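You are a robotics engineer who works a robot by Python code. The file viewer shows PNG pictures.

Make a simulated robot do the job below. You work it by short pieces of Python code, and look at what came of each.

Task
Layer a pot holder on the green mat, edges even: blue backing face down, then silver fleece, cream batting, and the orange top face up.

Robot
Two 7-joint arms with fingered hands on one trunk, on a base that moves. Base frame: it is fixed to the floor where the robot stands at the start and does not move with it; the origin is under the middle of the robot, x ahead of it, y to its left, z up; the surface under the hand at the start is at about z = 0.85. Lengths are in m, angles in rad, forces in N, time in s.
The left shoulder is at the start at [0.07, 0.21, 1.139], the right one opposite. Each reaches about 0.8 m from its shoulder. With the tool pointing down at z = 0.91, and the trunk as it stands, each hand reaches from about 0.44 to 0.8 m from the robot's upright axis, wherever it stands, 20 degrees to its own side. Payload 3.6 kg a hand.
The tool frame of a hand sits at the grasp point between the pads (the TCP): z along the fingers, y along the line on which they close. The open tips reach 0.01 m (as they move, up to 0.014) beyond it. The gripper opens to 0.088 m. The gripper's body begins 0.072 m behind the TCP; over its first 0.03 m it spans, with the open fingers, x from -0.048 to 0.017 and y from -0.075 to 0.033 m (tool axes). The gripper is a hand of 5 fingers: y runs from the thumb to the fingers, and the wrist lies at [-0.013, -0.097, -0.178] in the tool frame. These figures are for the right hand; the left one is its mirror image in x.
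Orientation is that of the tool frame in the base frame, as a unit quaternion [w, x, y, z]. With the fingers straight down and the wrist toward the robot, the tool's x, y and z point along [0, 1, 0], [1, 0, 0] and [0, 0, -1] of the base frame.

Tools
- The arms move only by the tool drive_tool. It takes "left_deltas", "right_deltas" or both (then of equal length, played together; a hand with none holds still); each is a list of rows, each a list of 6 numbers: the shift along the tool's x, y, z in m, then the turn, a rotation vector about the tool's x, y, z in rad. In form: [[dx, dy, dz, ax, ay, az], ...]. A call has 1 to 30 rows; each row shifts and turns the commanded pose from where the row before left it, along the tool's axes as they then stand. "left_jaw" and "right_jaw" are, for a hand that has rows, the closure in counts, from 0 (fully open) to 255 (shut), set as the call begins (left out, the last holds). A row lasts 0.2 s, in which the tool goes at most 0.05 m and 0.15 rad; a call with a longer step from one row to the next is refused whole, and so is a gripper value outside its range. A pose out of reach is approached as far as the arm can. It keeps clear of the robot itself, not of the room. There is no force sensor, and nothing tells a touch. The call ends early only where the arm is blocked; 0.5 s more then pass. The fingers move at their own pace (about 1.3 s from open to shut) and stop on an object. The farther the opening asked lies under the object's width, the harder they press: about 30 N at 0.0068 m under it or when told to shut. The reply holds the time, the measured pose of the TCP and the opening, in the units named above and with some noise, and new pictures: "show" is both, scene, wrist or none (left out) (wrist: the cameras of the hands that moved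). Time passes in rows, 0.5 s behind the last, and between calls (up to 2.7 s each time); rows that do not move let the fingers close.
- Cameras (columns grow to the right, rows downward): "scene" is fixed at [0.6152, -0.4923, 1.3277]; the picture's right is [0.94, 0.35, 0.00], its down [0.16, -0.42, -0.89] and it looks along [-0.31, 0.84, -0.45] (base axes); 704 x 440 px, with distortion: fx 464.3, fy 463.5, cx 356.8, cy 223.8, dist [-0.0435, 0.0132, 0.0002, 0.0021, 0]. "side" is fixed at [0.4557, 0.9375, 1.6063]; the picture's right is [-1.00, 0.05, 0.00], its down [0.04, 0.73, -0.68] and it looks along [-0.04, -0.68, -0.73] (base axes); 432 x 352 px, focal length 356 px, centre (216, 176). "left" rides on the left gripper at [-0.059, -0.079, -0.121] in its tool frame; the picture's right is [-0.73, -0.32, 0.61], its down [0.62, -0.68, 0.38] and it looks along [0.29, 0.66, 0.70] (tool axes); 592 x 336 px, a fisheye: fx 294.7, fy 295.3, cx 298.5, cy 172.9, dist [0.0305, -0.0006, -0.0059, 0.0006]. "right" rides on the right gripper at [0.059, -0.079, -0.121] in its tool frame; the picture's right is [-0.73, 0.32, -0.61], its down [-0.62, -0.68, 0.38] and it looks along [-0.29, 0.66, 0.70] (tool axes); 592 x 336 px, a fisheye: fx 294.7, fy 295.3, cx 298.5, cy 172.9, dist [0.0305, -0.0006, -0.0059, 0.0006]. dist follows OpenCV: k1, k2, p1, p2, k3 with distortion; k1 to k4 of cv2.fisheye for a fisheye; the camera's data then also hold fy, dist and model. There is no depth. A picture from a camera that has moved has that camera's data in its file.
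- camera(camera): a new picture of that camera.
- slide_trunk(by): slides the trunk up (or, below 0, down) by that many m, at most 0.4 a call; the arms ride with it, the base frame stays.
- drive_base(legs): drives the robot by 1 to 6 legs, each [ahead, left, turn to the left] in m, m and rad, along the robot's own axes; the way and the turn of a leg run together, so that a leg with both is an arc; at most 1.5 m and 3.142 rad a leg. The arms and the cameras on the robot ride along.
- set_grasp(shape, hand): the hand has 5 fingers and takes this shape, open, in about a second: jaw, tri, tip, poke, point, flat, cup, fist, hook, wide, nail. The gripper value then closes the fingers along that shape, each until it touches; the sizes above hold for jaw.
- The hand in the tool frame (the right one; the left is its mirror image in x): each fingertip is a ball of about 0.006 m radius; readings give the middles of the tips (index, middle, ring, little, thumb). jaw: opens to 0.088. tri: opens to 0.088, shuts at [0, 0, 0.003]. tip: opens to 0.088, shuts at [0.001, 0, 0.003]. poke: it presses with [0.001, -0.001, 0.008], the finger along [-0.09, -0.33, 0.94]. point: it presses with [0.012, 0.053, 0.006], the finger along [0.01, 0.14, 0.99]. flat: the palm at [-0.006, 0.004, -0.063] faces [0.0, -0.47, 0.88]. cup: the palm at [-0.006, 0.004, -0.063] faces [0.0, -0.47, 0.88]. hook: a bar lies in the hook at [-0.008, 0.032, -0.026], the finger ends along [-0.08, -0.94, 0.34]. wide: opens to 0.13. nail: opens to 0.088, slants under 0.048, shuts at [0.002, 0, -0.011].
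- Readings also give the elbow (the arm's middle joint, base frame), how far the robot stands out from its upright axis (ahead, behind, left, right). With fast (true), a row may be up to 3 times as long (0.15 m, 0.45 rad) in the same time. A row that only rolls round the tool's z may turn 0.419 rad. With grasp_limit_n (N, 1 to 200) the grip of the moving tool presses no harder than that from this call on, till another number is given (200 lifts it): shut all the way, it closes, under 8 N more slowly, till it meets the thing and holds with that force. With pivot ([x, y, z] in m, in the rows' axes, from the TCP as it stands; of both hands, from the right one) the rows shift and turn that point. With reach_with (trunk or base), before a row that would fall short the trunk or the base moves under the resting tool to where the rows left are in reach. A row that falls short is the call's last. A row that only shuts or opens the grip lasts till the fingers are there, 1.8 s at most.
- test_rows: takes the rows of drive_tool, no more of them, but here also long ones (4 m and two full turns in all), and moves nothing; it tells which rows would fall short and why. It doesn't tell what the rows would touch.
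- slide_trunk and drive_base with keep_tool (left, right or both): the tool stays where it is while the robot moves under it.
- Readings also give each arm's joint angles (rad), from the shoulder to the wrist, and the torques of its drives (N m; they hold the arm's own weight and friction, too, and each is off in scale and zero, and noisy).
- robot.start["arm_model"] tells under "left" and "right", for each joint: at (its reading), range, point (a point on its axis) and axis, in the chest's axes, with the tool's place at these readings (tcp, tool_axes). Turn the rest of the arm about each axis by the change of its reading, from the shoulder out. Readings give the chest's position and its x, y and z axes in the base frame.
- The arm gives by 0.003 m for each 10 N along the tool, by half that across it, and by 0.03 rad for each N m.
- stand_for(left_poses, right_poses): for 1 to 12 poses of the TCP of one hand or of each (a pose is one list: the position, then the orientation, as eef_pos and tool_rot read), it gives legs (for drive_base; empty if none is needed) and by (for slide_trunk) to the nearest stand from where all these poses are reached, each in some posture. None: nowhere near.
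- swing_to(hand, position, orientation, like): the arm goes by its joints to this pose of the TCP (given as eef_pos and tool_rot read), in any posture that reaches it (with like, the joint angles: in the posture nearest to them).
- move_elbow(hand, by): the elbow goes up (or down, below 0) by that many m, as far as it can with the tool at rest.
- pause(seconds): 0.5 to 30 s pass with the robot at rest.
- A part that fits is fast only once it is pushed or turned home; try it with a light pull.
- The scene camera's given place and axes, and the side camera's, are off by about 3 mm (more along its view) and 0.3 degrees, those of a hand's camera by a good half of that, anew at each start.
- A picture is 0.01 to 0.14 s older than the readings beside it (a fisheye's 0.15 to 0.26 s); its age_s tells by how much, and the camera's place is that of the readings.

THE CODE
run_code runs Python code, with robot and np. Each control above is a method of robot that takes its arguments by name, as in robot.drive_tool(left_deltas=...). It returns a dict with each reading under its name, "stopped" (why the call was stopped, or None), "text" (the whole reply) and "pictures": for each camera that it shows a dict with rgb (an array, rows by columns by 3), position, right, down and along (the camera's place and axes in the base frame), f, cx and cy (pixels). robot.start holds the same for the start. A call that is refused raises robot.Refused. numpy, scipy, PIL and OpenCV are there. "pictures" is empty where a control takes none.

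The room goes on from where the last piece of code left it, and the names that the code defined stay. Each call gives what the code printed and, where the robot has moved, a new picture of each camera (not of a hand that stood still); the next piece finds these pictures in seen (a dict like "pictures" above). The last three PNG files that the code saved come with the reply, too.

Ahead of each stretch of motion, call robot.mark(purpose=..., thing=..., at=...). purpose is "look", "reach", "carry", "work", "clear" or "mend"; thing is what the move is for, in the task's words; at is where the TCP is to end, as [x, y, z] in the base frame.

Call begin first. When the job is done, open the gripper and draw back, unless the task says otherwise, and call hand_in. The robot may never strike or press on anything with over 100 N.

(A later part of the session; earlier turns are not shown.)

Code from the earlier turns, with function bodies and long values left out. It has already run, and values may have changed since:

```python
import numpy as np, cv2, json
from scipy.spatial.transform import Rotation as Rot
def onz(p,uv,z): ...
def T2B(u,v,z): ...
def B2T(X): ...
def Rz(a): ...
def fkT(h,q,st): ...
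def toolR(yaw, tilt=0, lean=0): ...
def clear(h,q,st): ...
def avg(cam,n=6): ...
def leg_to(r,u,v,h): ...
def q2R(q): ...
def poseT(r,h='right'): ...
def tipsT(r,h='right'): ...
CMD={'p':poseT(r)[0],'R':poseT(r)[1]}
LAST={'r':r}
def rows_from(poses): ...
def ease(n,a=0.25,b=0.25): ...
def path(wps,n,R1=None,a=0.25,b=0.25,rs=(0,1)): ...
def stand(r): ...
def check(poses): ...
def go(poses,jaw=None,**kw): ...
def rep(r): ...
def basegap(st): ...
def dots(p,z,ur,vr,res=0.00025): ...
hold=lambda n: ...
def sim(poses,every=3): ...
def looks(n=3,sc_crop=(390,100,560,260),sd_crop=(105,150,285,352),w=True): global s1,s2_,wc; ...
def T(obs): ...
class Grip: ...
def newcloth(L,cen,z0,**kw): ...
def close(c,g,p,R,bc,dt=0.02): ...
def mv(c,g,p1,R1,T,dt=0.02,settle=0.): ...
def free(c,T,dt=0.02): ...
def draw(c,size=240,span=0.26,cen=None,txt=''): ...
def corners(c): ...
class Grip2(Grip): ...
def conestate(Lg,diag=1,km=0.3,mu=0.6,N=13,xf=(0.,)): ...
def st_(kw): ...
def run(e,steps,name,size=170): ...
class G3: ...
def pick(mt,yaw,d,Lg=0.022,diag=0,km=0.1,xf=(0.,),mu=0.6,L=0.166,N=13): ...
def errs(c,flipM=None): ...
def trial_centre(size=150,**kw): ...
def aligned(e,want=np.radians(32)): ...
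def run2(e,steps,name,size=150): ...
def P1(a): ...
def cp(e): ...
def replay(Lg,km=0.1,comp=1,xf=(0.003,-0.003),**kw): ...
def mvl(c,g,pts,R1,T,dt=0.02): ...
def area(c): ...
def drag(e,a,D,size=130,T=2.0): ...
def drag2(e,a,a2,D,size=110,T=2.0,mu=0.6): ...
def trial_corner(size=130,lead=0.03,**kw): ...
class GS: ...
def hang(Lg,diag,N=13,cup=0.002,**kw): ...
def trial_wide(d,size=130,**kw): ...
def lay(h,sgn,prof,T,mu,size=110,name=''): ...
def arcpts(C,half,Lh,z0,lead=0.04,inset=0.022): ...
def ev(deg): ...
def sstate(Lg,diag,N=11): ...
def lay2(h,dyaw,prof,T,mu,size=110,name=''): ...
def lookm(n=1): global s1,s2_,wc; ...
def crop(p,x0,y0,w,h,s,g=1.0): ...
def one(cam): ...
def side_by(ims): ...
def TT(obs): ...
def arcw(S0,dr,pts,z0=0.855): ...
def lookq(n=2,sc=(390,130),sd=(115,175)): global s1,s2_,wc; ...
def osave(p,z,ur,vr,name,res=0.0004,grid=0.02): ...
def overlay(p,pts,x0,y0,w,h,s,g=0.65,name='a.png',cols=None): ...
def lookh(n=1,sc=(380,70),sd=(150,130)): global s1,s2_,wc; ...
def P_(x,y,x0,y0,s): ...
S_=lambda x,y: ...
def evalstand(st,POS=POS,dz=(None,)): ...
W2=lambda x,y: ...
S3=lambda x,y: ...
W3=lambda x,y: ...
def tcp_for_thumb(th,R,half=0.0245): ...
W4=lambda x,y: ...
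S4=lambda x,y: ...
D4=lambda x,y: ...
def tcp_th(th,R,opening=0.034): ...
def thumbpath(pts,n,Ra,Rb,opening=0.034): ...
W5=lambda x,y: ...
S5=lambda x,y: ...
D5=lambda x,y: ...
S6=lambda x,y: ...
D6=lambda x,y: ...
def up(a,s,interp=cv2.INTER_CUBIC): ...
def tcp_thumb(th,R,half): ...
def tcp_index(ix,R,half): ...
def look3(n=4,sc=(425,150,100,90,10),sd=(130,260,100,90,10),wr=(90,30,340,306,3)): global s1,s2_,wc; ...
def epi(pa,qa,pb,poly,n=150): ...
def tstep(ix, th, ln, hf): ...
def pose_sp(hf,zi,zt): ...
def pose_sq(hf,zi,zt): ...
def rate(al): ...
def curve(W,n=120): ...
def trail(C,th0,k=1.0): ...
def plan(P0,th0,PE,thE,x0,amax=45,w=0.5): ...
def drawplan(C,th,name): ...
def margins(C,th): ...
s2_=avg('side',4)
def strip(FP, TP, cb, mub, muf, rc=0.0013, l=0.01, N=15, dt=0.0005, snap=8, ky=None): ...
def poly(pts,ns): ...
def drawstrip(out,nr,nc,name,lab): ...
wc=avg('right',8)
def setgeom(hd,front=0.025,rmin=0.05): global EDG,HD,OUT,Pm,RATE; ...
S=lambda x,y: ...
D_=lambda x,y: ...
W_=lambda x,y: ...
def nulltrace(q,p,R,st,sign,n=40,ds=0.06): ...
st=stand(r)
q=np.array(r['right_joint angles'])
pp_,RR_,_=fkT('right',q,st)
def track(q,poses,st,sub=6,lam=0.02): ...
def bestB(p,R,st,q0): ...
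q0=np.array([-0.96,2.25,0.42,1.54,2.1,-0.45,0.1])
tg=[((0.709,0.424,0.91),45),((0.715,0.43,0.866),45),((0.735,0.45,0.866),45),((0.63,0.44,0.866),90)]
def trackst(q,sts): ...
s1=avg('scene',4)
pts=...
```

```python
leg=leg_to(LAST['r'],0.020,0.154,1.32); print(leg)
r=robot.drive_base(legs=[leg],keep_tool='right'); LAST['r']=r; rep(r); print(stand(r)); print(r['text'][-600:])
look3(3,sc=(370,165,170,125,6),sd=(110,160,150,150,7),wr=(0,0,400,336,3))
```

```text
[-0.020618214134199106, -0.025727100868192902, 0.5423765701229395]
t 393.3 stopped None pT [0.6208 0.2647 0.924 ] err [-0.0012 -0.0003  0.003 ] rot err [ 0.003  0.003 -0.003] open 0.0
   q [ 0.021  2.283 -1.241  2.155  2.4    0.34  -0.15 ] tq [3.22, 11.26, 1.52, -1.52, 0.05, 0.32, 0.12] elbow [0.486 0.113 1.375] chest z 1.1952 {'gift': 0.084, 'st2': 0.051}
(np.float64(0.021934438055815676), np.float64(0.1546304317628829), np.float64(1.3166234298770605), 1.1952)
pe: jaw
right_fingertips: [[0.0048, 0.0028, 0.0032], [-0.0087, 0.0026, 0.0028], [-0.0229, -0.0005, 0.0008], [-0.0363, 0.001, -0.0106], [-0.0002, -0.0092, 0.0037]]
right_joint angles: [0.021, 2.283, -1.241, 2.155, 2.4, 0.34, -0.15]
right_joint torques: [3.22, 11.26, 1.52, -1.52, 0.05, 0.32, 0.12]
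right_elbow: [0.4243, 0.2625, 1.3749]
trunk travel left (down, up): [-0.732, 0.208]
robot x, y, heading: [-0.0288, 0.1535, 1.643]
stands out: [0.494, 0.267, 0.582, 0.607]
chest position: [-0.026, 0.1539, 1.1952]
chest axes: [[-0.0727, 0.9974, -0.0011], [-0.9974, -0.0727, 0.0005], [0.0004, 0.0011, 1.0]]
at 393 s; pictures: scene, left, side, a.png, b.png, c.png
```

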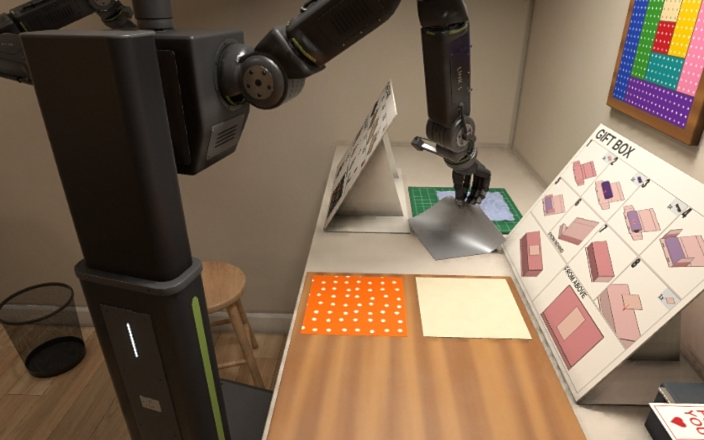

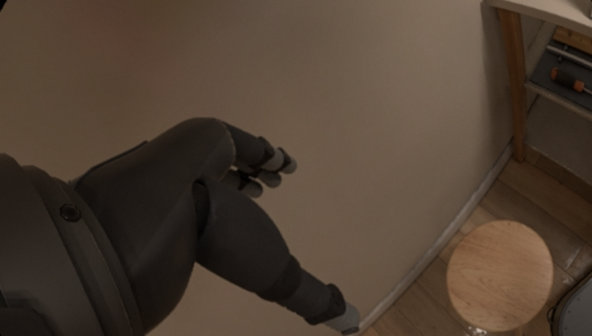

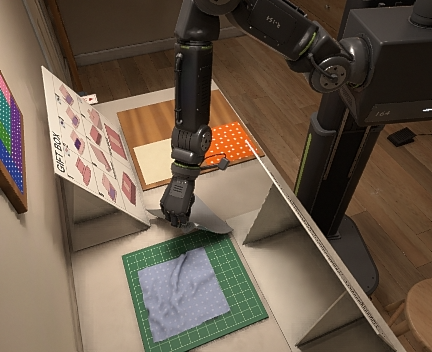

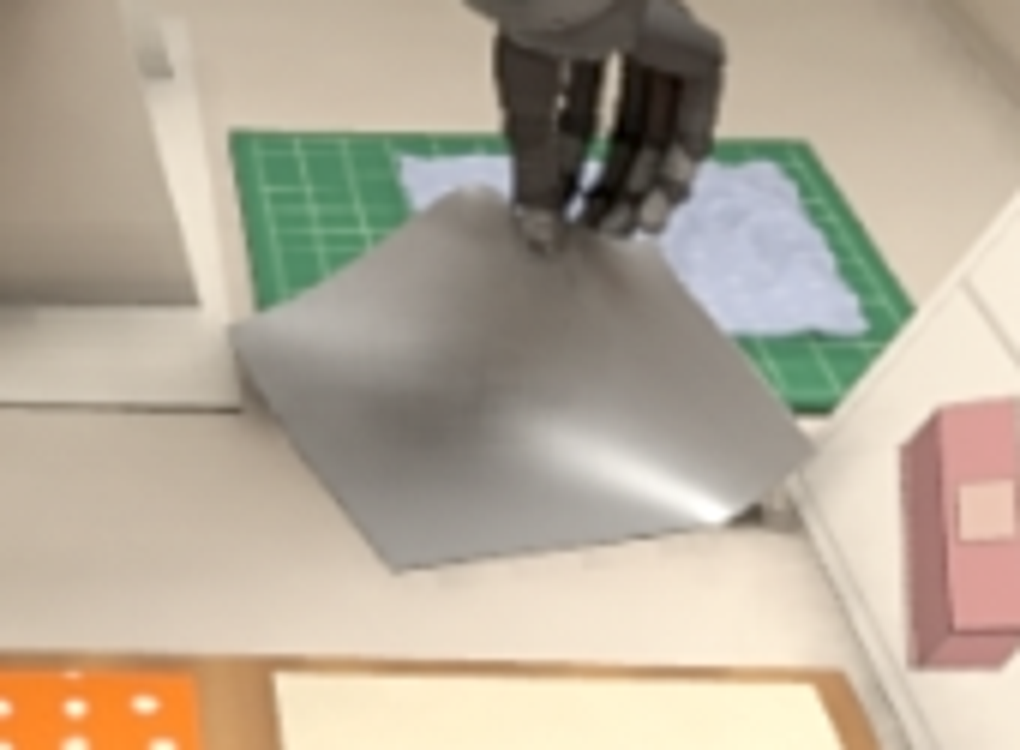

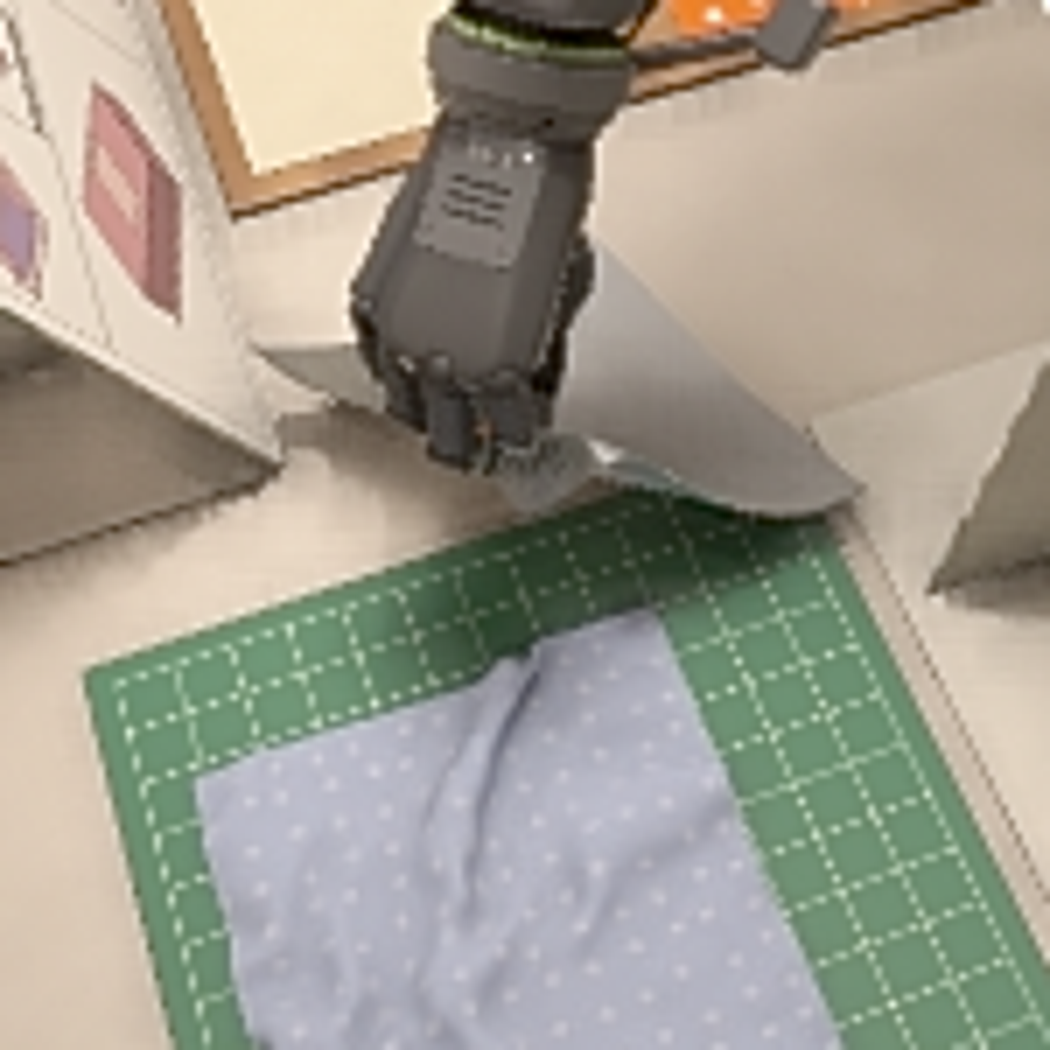

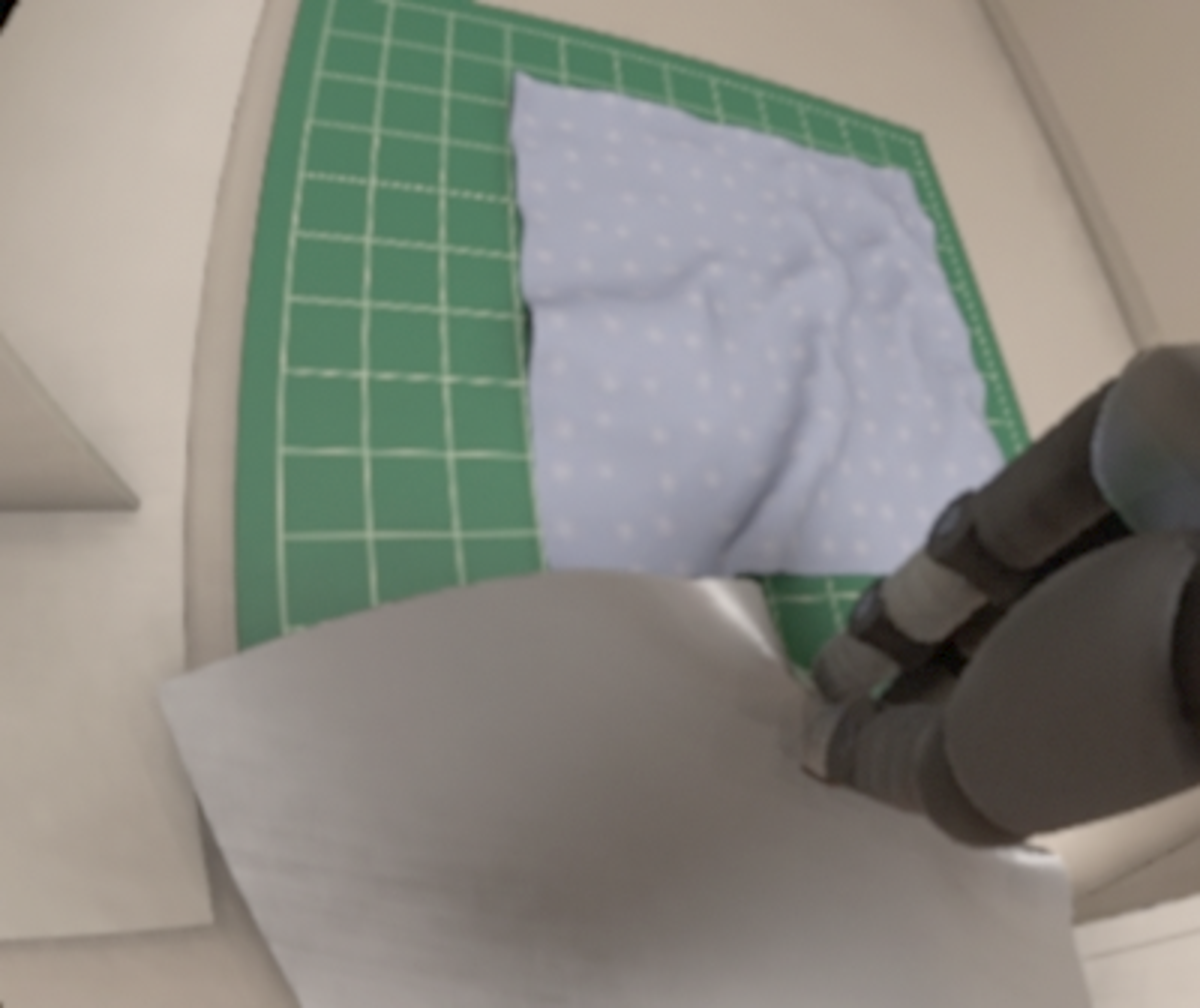

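```python
print('tip',T([(s1,P_(205,462,425,170,10)),(s2_,P_(657,97,120,235,8))]))
print('base right edge',B2T(onz(s1,P_(262,494,425,170,10),0.856)).round(3),'near edge',B2T(onz(s1,P_(178,440,425,170,10),0.857)).round(3),B2T(onz(s1,P_(192,478,425,170,10),0.857)).round(3))
ps=path([[0.632,0.30,0.925],[0.662,0.355,0.928],[0.69,0.398,0.925]],12,toolR(np.radians(45),0),a=0.2,b=0.25)
check(ps)
ps2=path([[0.632,0.30,0.925],[0.662,0.355,0.928],[0.69,0.398,0.925],[0.706,0.42,0.895],[0.712,0.427,0.868],[0.73,0.445,0.866]],26,toolR(np.radians(45),0),a=0.2,b=0.25)
check(ps2)
st=stand(LAST['r'])
for qq,(p_,_) in list(zip(track(LAST['r']['right_joint angles'],ps2,st),ps2))[1::3]: print('   ',p_.round(3),qq.round(2),fkT('right',qq,st)[2][3].round(2),clear('right',qq,st))
```

```text
tip (array([0.596, 0.307, 0.866]), [0.0008, 0.0008])
base right edge [[0.611 0.311 0.856]] near edge [[0.595 0.338 0.857]] [[0.596 0.317 0.857]]
max step 0.0162 0.004
every row is in reach
right fingertips at the last pose, as now bent (base frame): [[0.523, 0.602, 0.925], [0.535, 0.595, 0.925], [0.546, 0.586, 0.928], [0.559, 0.582, 0.938], [0.522, 0.589, 0.925]]
max step 0.0123 0.002
every row is in reach
right fingertips at the last pose, as now bent (base frame): [[0.545, 0.659, 0.866], [0.557, 0.652, 0.866], [0.568, 0.643, 0.869], [0.581, 0.639, 0.879], [0.544, 0.646, 0.866]]
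    [0.623 0.27  0.922] [ 0.    2.28 -1.22  2.15  2.42  0.34 -0.15] [0.49 0.11 1.37] {'gift': np.float64(0.086), 'st2': np.float64(0.051)}
    [0.63  0.293 0.924] [-0.08  2.29 -1.1   2.12  2.5   0.32 -0.16] [0.49 0.13 1.38] {'gift': np.float64(0.096), 'st2': np.float64(0.046)}
    [0.645 0.327 0.927] [-0.2   2.29 -0.95  2.04  2.59  0.28 -0.15] [0.5  0.16 1.37] {'gift': np.float64(0.113), 'st2': np.float64(0.05)}
    [0.664 0.358 0.928] [-0.31  2.28 -0.82  1.93  2.65  0.22 -0.14] [0.5  0.18 1.36] {'gift': np.float64(0.128), 'st2': np.float64(0.065)}
    [0.684 0.389 0.926] [-0.43  2.27 -0.68  1.81  2.69  0.15 -0.12] [0.51 0.2  1.35] {'gift': np.float64(0.141), 'st2': np.float64(0.08)}
    [0.701 0.414 0.909] [-0.59  2.23 -0.55  1.67  2.71  0.12 -0.11] [0.52 0.22 1.33] {'gift': np.float64(0.151), 'st2': np.float64(0.087)}
    [0.709 0.424 0.875] [-0.76  2.18 -0.42  1.57  2.72  0.13 -0.11] [0.53 0.23 1.3 ] {'gift': np.float64(0.145), 'st2': np.float64(0.083)}
    [0.724 0.439 0.866] [-0.87  2.16 -0.31  1.46  2.72  0.08 -0.11] [0.53 0.24 1.28] {'gift': np.float64(0.145), 'st2': np.float64(0.082)}
    [0.73  0.445 0.866] [-0.9   2.16 -0.27  1.41  2.72  0.05 -0.11] [0.53 0.24 1.27] {'gift': np.float64(0.147), 'st2': np.float64(0.079)}
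at 393 s; pictures: scene, side
```

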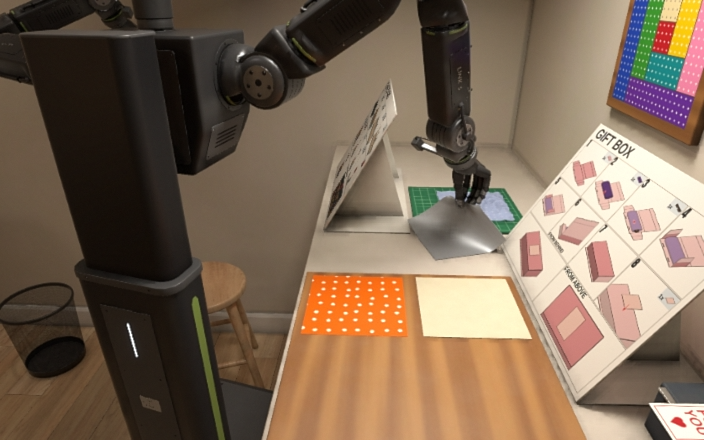

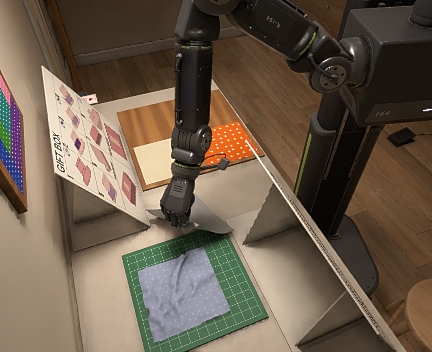

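```python
ps=path([[0.629,0.30,0.926],[0.639,0.345,0.93],[0.660,0.383,0.93],[0.686,0.406,0.922]],15,toolR(np.radians(45),0),a=0.2,b=0.3)
t=check(ps)
r=go(ps)
look3(4,sc=(400,150,140,100,7),sd=(110,210,150,142,7),wr=(0,0,400,336,3))
```

```text
max step 0.0144 0.003
every row is in reach
right fingertips at the last pose, as now bent (base frame): [[0.516, 0.608, 0.922], [0.528, 0.601, 0.922], [0.539, 0.592, 0.925], [0.552, 0.588, 0.935], [0.515, 0.595, 0.922]]
t 396.8 stopped None pT [0.6846 0.4046 0.9245] err [-0.0014 -0.0014  0.0025] rot err [ 0.003  0.003 -0.003] open 0.0
   q [-0.541  2.313 -0.621  1.775  2.608  0.166  0.045] tq [8.75, 8.94, 1.63, -2.8, 0.0, 0.29, 0.1] elbow [0.502 0.226 1.35 ] chest z 1.1955 {'gift': 0.155, 'st2': 0.078}
    ["right joints allow a turn about the tool's z of: [0.175, -1.571]"]
at 397 s; pictures: scene, right, side, a.png, b.png, c.png
```

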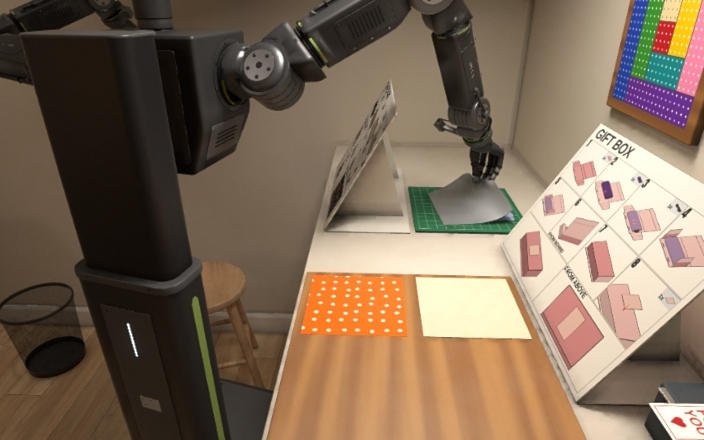

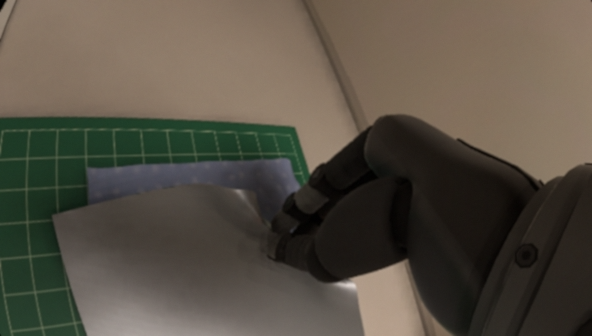

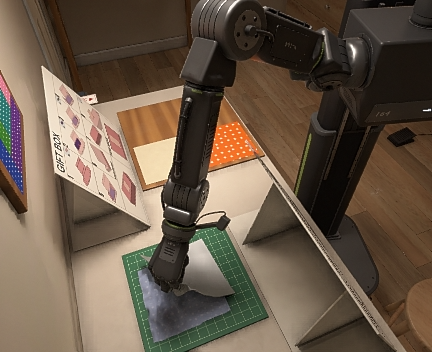

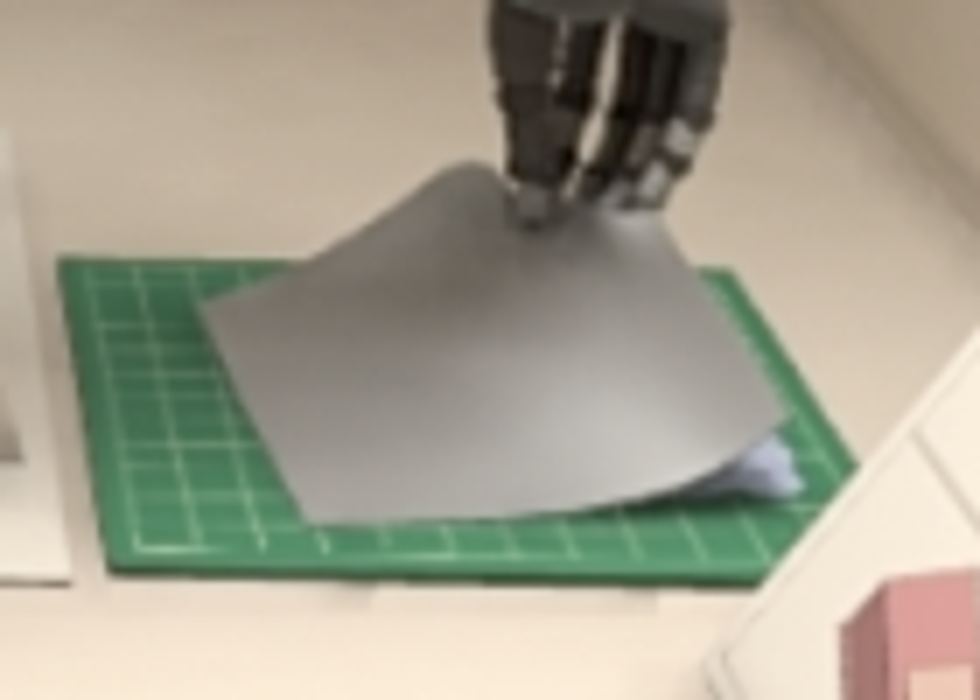

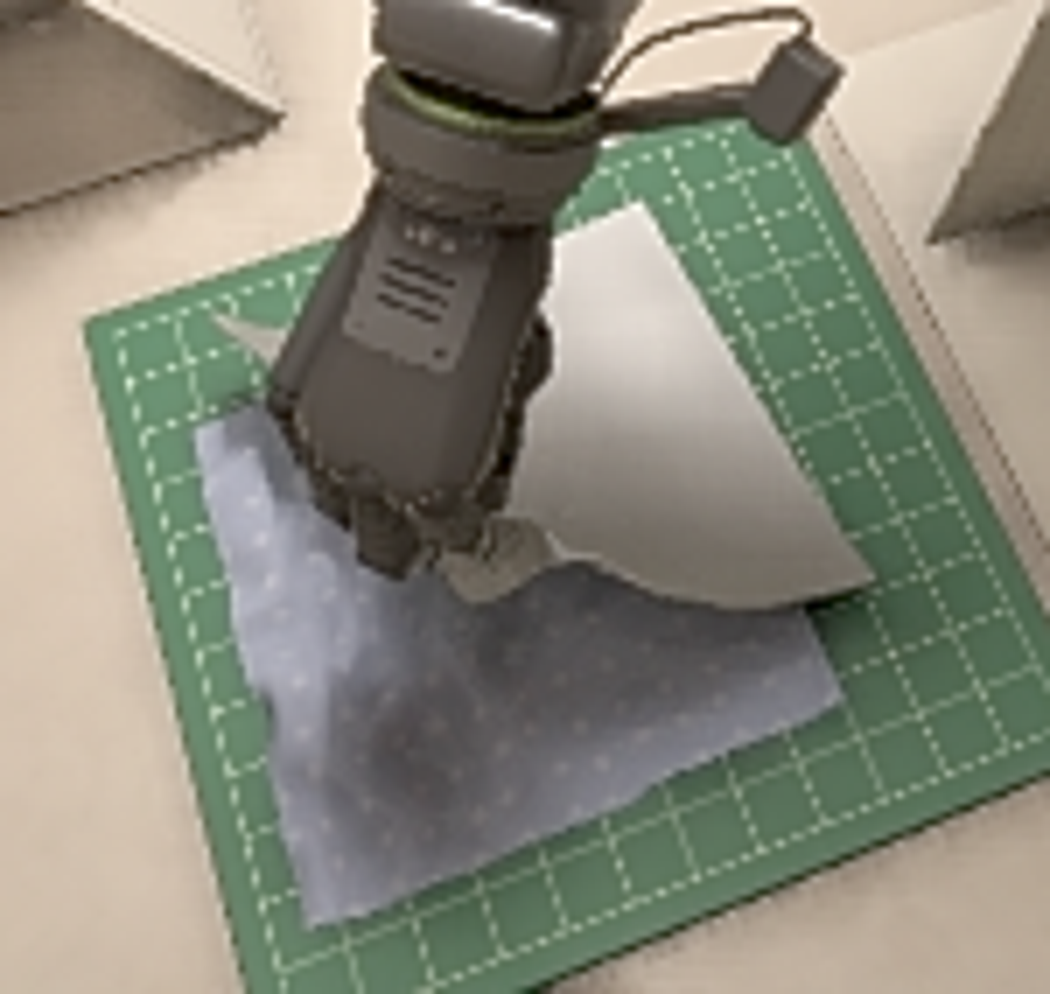

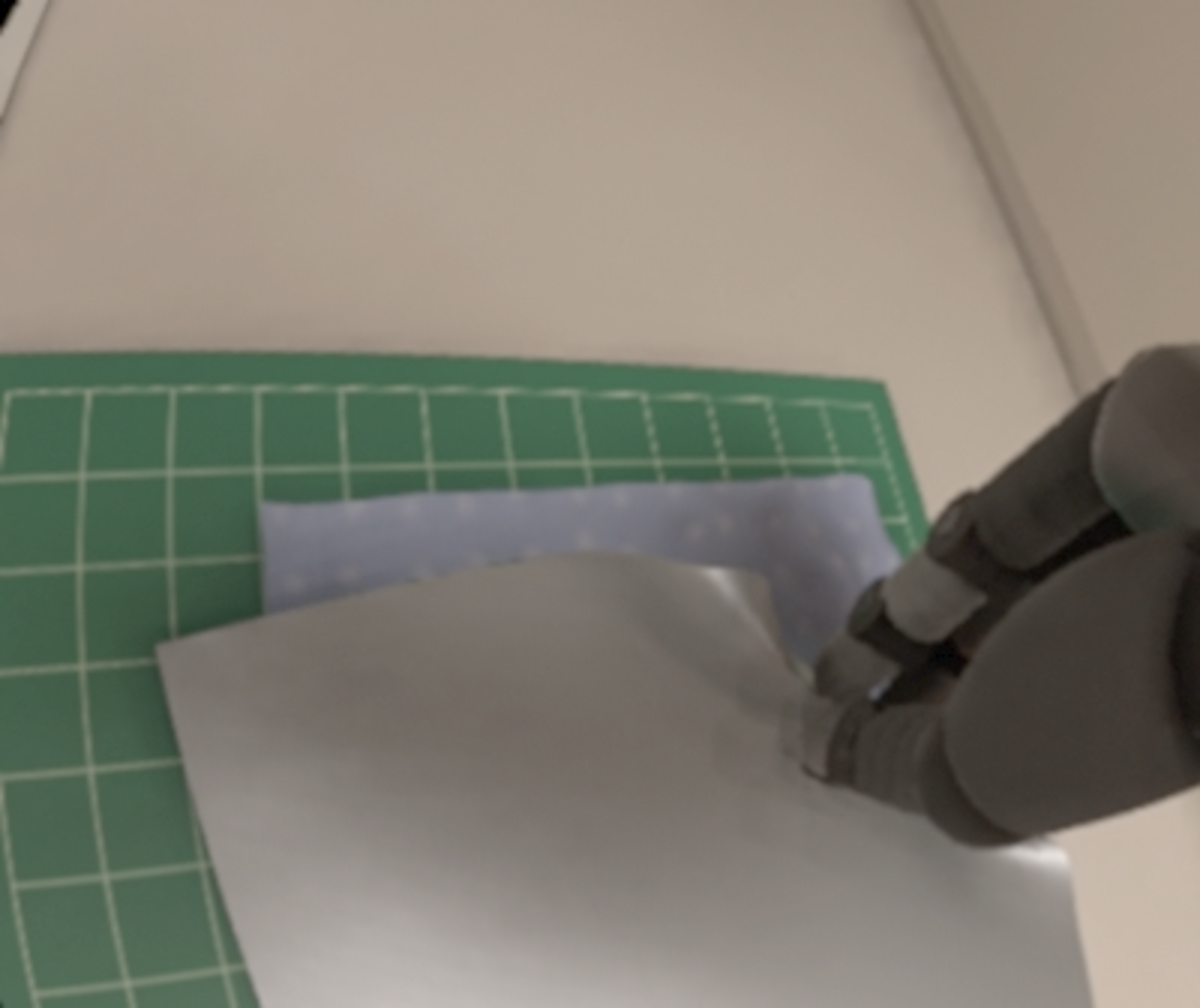

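```python
S=lambda x,y:(s1,P_(x,y,400,150,7)); D_=lambda x,y:(s2_,P_(x,y,110,210,7)); W_=lambda x,y:(wc,P_(x,y,0,0,3))
print('sA',T([S(197,304),D_(874,579),W_(157,646)]),T([D_(874,579),W_(157,646)]),T([S(197,304),D_(874,579)])); print('sD',T([S(306,522),D_(641,203)])); print('sC',T([S(794,417),D_(211,312)]))
print('bA',T([D_(843,700),W_(260,501)]),'bB',T([D_(305,925),W_(868,476)]),'bC',T([S(806,493),D_(194,428)]))
for nm,a,z in [('bA',D_(843,700),0.857),('bB',D_(305,925),0.857),('bC',D_(194,428),0.857),('sD',D_(641,203),0.86),('sA',D_(874,579),0.865),('bA w',W_(260,501),0.857),('bB w',W_(868,476),0.857)]: print(nm,B2T(onz(*a,z)).round(4))
osave(s2_,0.857,(0.53,0.80),(0.24,0.52),'a.png',res=0.0003,grid=0.02)
```

```text
sA (array([0.57 , 0.441, 0.866]), [0.001, 0.0011, 0.0004]) (array([0.569, 0.441, 0.865]), [0.0006, 0.0006]) (array([0.57 , 0.441, 0.866]), [0.001, 0.001])
sD (array([0.588, 0.28 , 0.858]), [0.0014, 0.0014])
sC (array([0.74 , 0.288, 0.893]), [0.003, 0.003])
bA (array([0.592, 0.471, 0.861]), [0.0003, 0.0003]) bB (array([0.759, 0.473, 0.86 ]), [0.0008, 0.0008]) bC (array([0.755, 0.306, 0.858]), [0.0022, 0.0022])
bA [[0.5911 0.4691 0.857 ]]
bB [[0.7599 0.4717 0.857 ]]
bC [[0.7532 0.3068 0.857 ]]
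sD [[0.5875 0.2819 0.86  ]]
sA [[0.5685 0.4406 0.865 ]]
bA w [[0.5926 0.4725 0.857 ]]
bB w [[0.7617 0.4755 0.857 ]]
at 397 s; pictures: a.png
```

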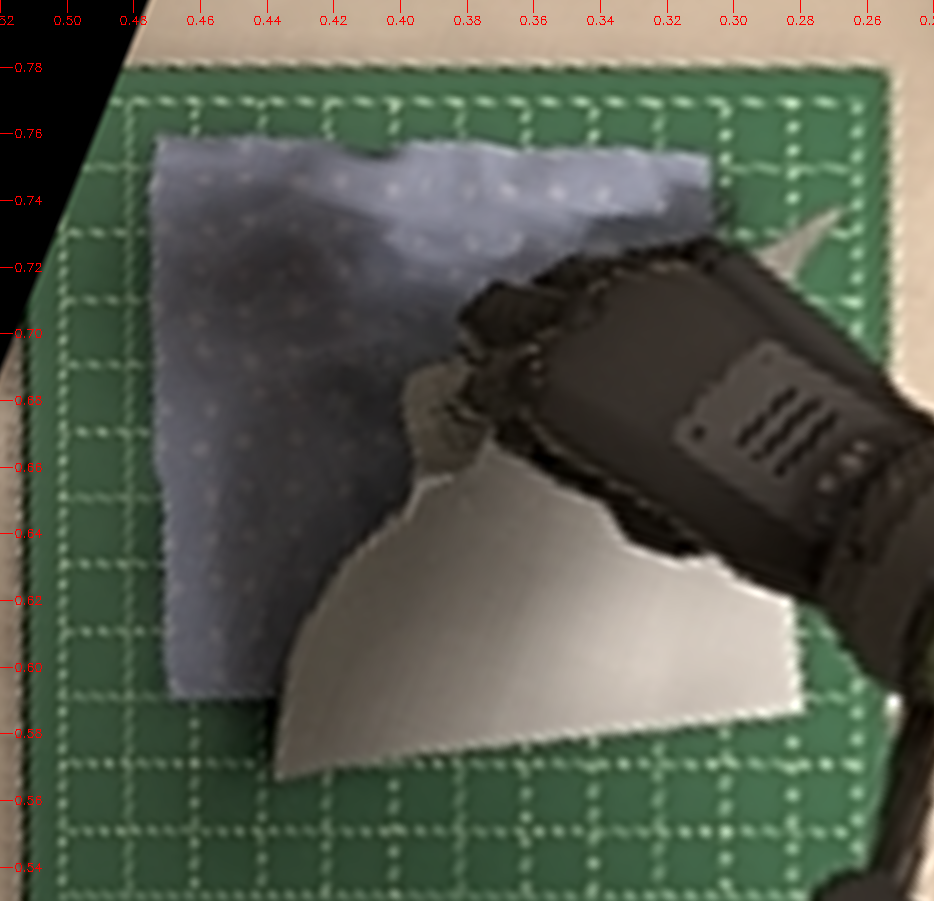

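```python
Rt=toolR(np.radians(32),0,0.11)
c3=CMD['p'].copy()
ps=path([c3+[0.001,0.002,0],[0.7022,0.4185,0.922]],8,Rt,a=0.45,b=0.3,rs=(0,0.25))
ps=[(c3,toolR(np.radians(41),0,0.035)),(c3+[0.0005,0.0005,0],toolR(np.radians(36),0,0.075))]+[(p_,Rt) for p_,_ in path([[0.7022,0.4185,0.922]],6,Rt,a=0.3,b=0.3)]
t=check(ps)
if 'every row' in t['text']:
    r=go(ps)
    look3(4,sc=(400,150,140,100,7),sd=(110,210,150,142,7),wr=(0,0,400,336,3))
```

```text
max step 0.0049 0.096
every row is in reach
right fingertips at the last pose, as now bent (base frame): [[0.528, 0.626, 0.923], [0.538, 0.616, 0.921], [0.548, 0.605, 0.923], [0.56, 0.598, 0.931], [0.524, 0.613, 0.922]]
t 398.8 stopped None pT [0.7019 0.4189 0.9243] err [-0.0003  0.0004  0.0023] rot err [ 0.006  0.001 -0.003] open 0.0
   q [-0.651  2.36  -0.595  1.703  2.539  0.171  0.44 ] tq [9.77, 9.01, 0.31, -2.7, -0.02, 0.37, 0.11] elbow [0.5   0.252 1.345] chest z 1.1958 {'gift': 0.155, 'st2': 0.083}
    ["right joints allow a turn about the tool's z of: [0.175, -0.349]"]
at 399 s; pictures: scene, right, side, a.png, b.png, c.png
```

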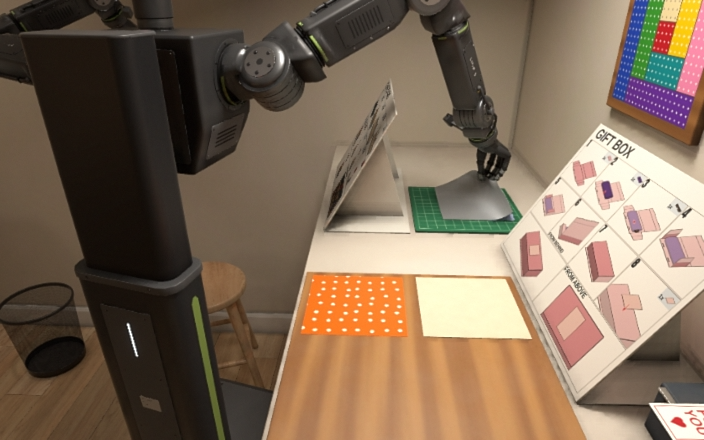

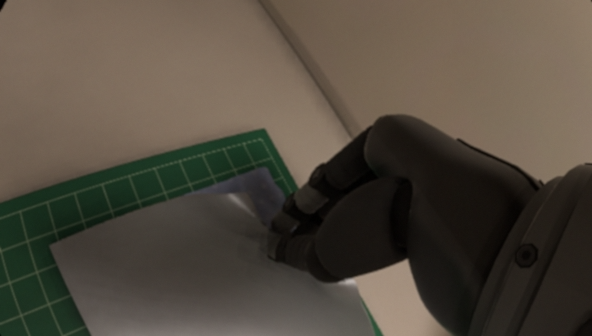

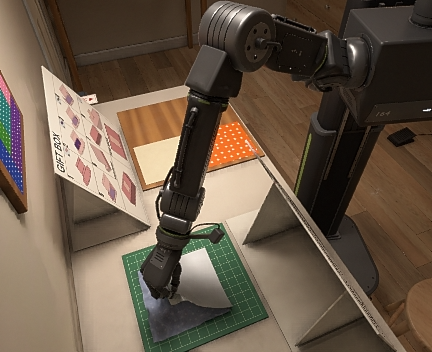

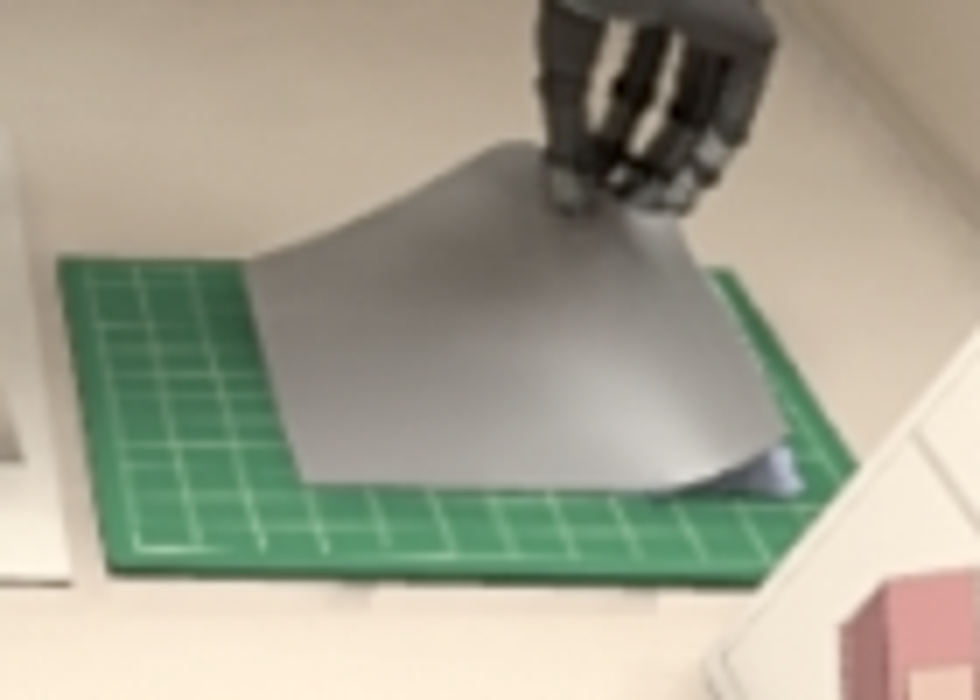

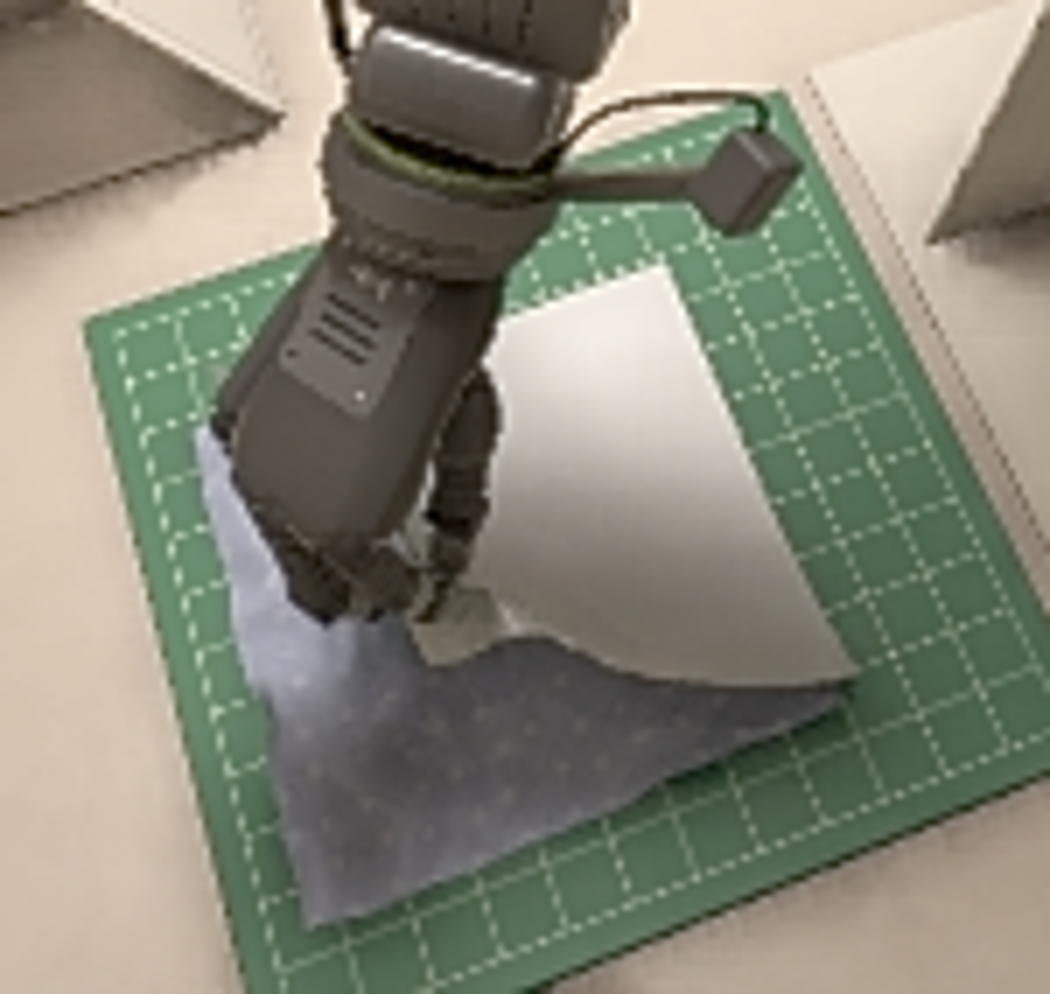

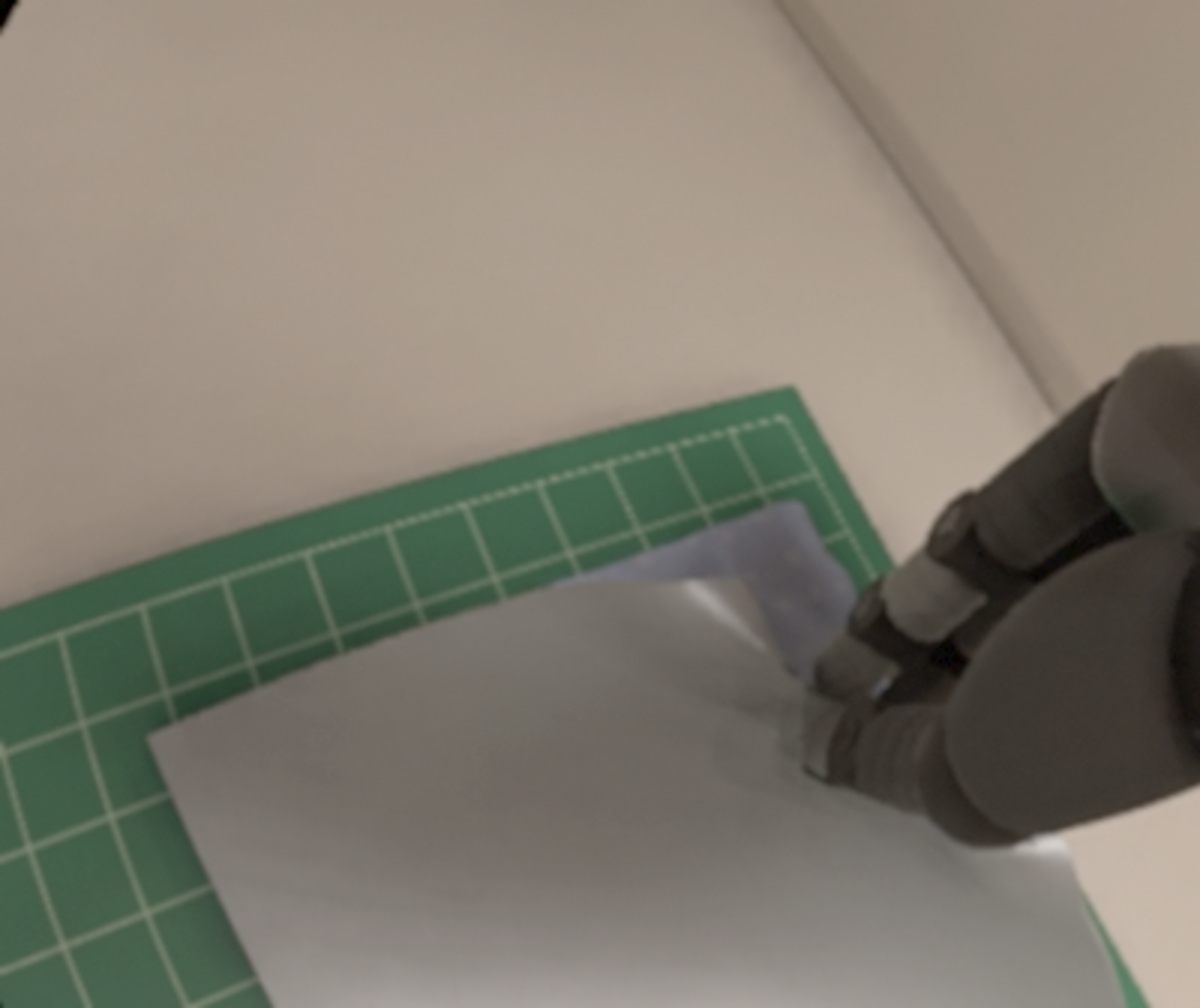

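```python
print('sA',T([S(243,264),D_(861,677),W_(147,738)])); print('sD',T([S(302,481),D_(668,262)]),B2T(onz(*D_(668,262),0.86)).round(4))
print('bB',T([D_(305,925),W_(800,502)]),'bC',T([S(806,493),D_(194,428)]))
print(tipsT(LAST['r']).round(4))
osave(s2_,0.859,(0.53,0.80),(0.24,0.52),'a.png',res=0.0003,grid=0.02)
```

```text
sA (array([0.588, 0.468, 0.871]), [0.0027, 0.0023, 0.0014])
sD (array([0.589, 0.307, 0.86 ]), [0.0025, 0.0025]) [[0.5871 0.3077 0.86  ]]
bB (array([0.76 , 0.472, 0.858]), [0.0001, 0.0001]) bC (array([0.755, 0.306, 0.858]), [0.0022, 0.0022])
[[0.7016 0.4247 0.9216]
 [0.7093 0.4138 0.9201]
 [0.7136 0.3994 0.921 ]
 [0.7227 0.3879 0.9308]
 [0.694  0.4141 0.9206]]
at 399 s; pictures: a.png
```

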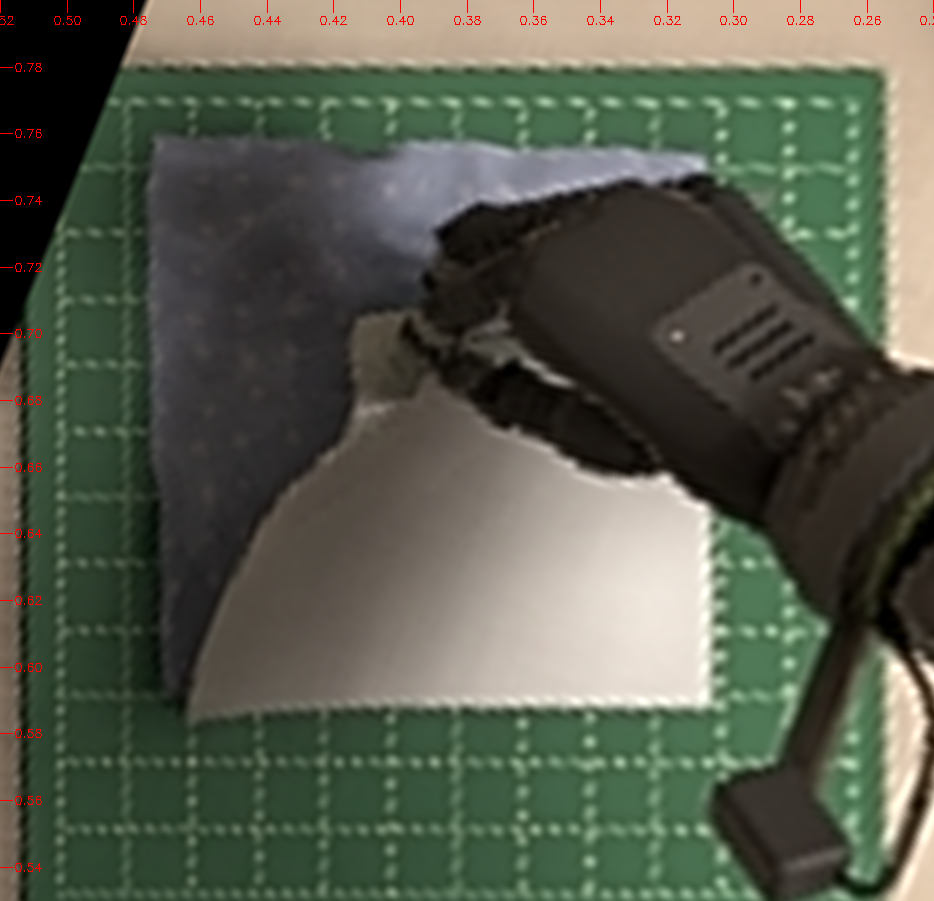

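```python
for z in (0.895,0.90,0.905,0.91,0.915): 
    X=B2T(onz(*D_(428,664),z))[0]; d=X-np.array([0.6997,0.4167,0.9207]); print(z,X.round(4),'fwd %.4f lat %.4f dz %.4f'%(d@ev(35),d@ev(125),d[2]))
pf=np.array([0.717,0.4305,0.8665])
ps=path([[0.710,0.425,0.907],[0.7165,0.430,0.888],[0.717,0.4305,0.880]],7,toolR(np.radians(43),0.05,0.02),a=0.3,b=0.35)
t=check(ps)
crop(s2_,150,280,50,40,20,0.6).save('a.png')
```

```text
0.895 [0.7063 0.4282 0.895 ] fwd 0.0120 lat 0.0056 dz -0.0257
0.9 [0.7065 0.4304 0.9   ] fwd 0.0134 lat 0.0073 dz -0.0207
0.905 [0.7067 0.4326 0.905 ] fwd 0.0149 lat 0.0090 dz -0.0157
0.91 [0.7069 0.4348 0.91  ] fwd 0.0163 lat 0.0107 dz -0.0107
0.915 [0.7071 0.437  0.915 ] fwd 0.0177 lat 0.0124 dz -0.0057
max step 0.0099 0.046
every row is in reach
right fingertips at the last pose, as now bent (base frame): [[0.538, 0.642, 0.88], [0.55, 0.635, 0.88], [0.56, 0.625, 0.882], [0.573, 0.62, 0.892], [0.536, 0.629, 0.88]]
at 399 s; pictures: scene, side, a.png
```

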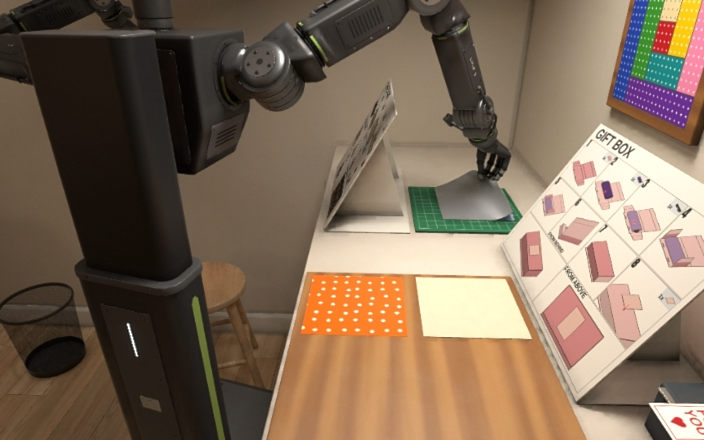

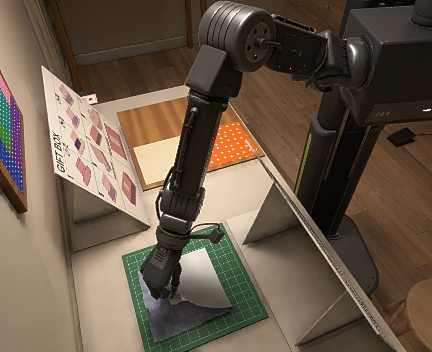

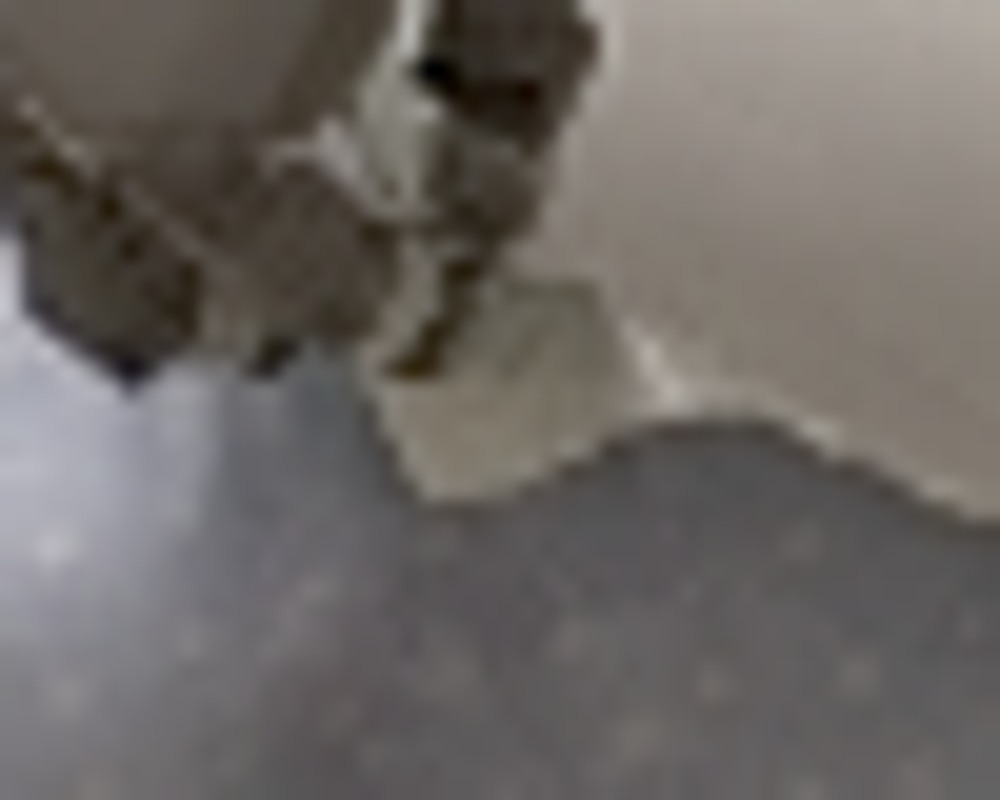

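```python
robot.mark(purpose='carry',thing='silver fleece',at=T2B(0.716,0.430,0.87).round(3).tolist())
Rd=toolR(np.radians(43),0.17,0.02)
ps=path([[0.7105,0.425,0.907],[0.7175,0.4305,0.888],[0.7175,0.4305,0.878],[0.7168,0.4298,0.8685]],9,Rd,a=0.25,b=0.4,rs=(0,0.6))
t=check(ps)
Q=track(LAST['r']['right_joint angles'],ps,st); print(Q[-1].round(2),clear('right',Q[-1],st))
if 'every row' in t['text'] and clear('right',Q[-1],st)['st2']>0.03:
    r=go(ps); print(tipsT(r).round(4))
    look3(4,sc=(400,150,140,100,7),sd=(110,210,150,142,7),wr=(0,0,400,336,3))
```

```text
max step 0.0097 0.073
every row is in reach
right fingertips at the last pose, as now bent (base frame): [[0.537, 0.641, 0.869], [0.55, 0.635, 0.869], [0.56, 0.624, 0.871], [0.572, 0.618, 0.881], [0.536, 0.628, 0.867]]
[-0.93  2.31 -0.49  1.62  2.53  0.49  0.3 ] {'gift': np.float64(0.135), 'st2': np.float64(0.065)}
t 401.0 stopped None pT [0.715  0.4276 0.8715] err [-0.0018 -0.0022  0.003 ] rot err [ 0.006  0.001 -0.004] open 0.0
   q [-0.935  2.318 -0.49   1.625  2.527  0.489  0.311] tq [10.28, 6.4, -0.09, -2.53, 0.12, 0.38, 0.07] elbow [0.517 0.278 1.293] chest z 1.1958 {'gift': 0.135, 'st2': 0.064}
    ["right joints allow a turn about the tool's z of: [0.175, -1.222]"]
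[[0.7141 0.4334 0.8689]
 [0.7239 0.4242 0.8687]
 [0.7305 0.4108 0.8702]
 [0.7396 0.4006 0.8814]
 [0.709  0.4217 0.8663]]
at 401 s; pictures: scene, right, side, a.png, b.png, c.png
```

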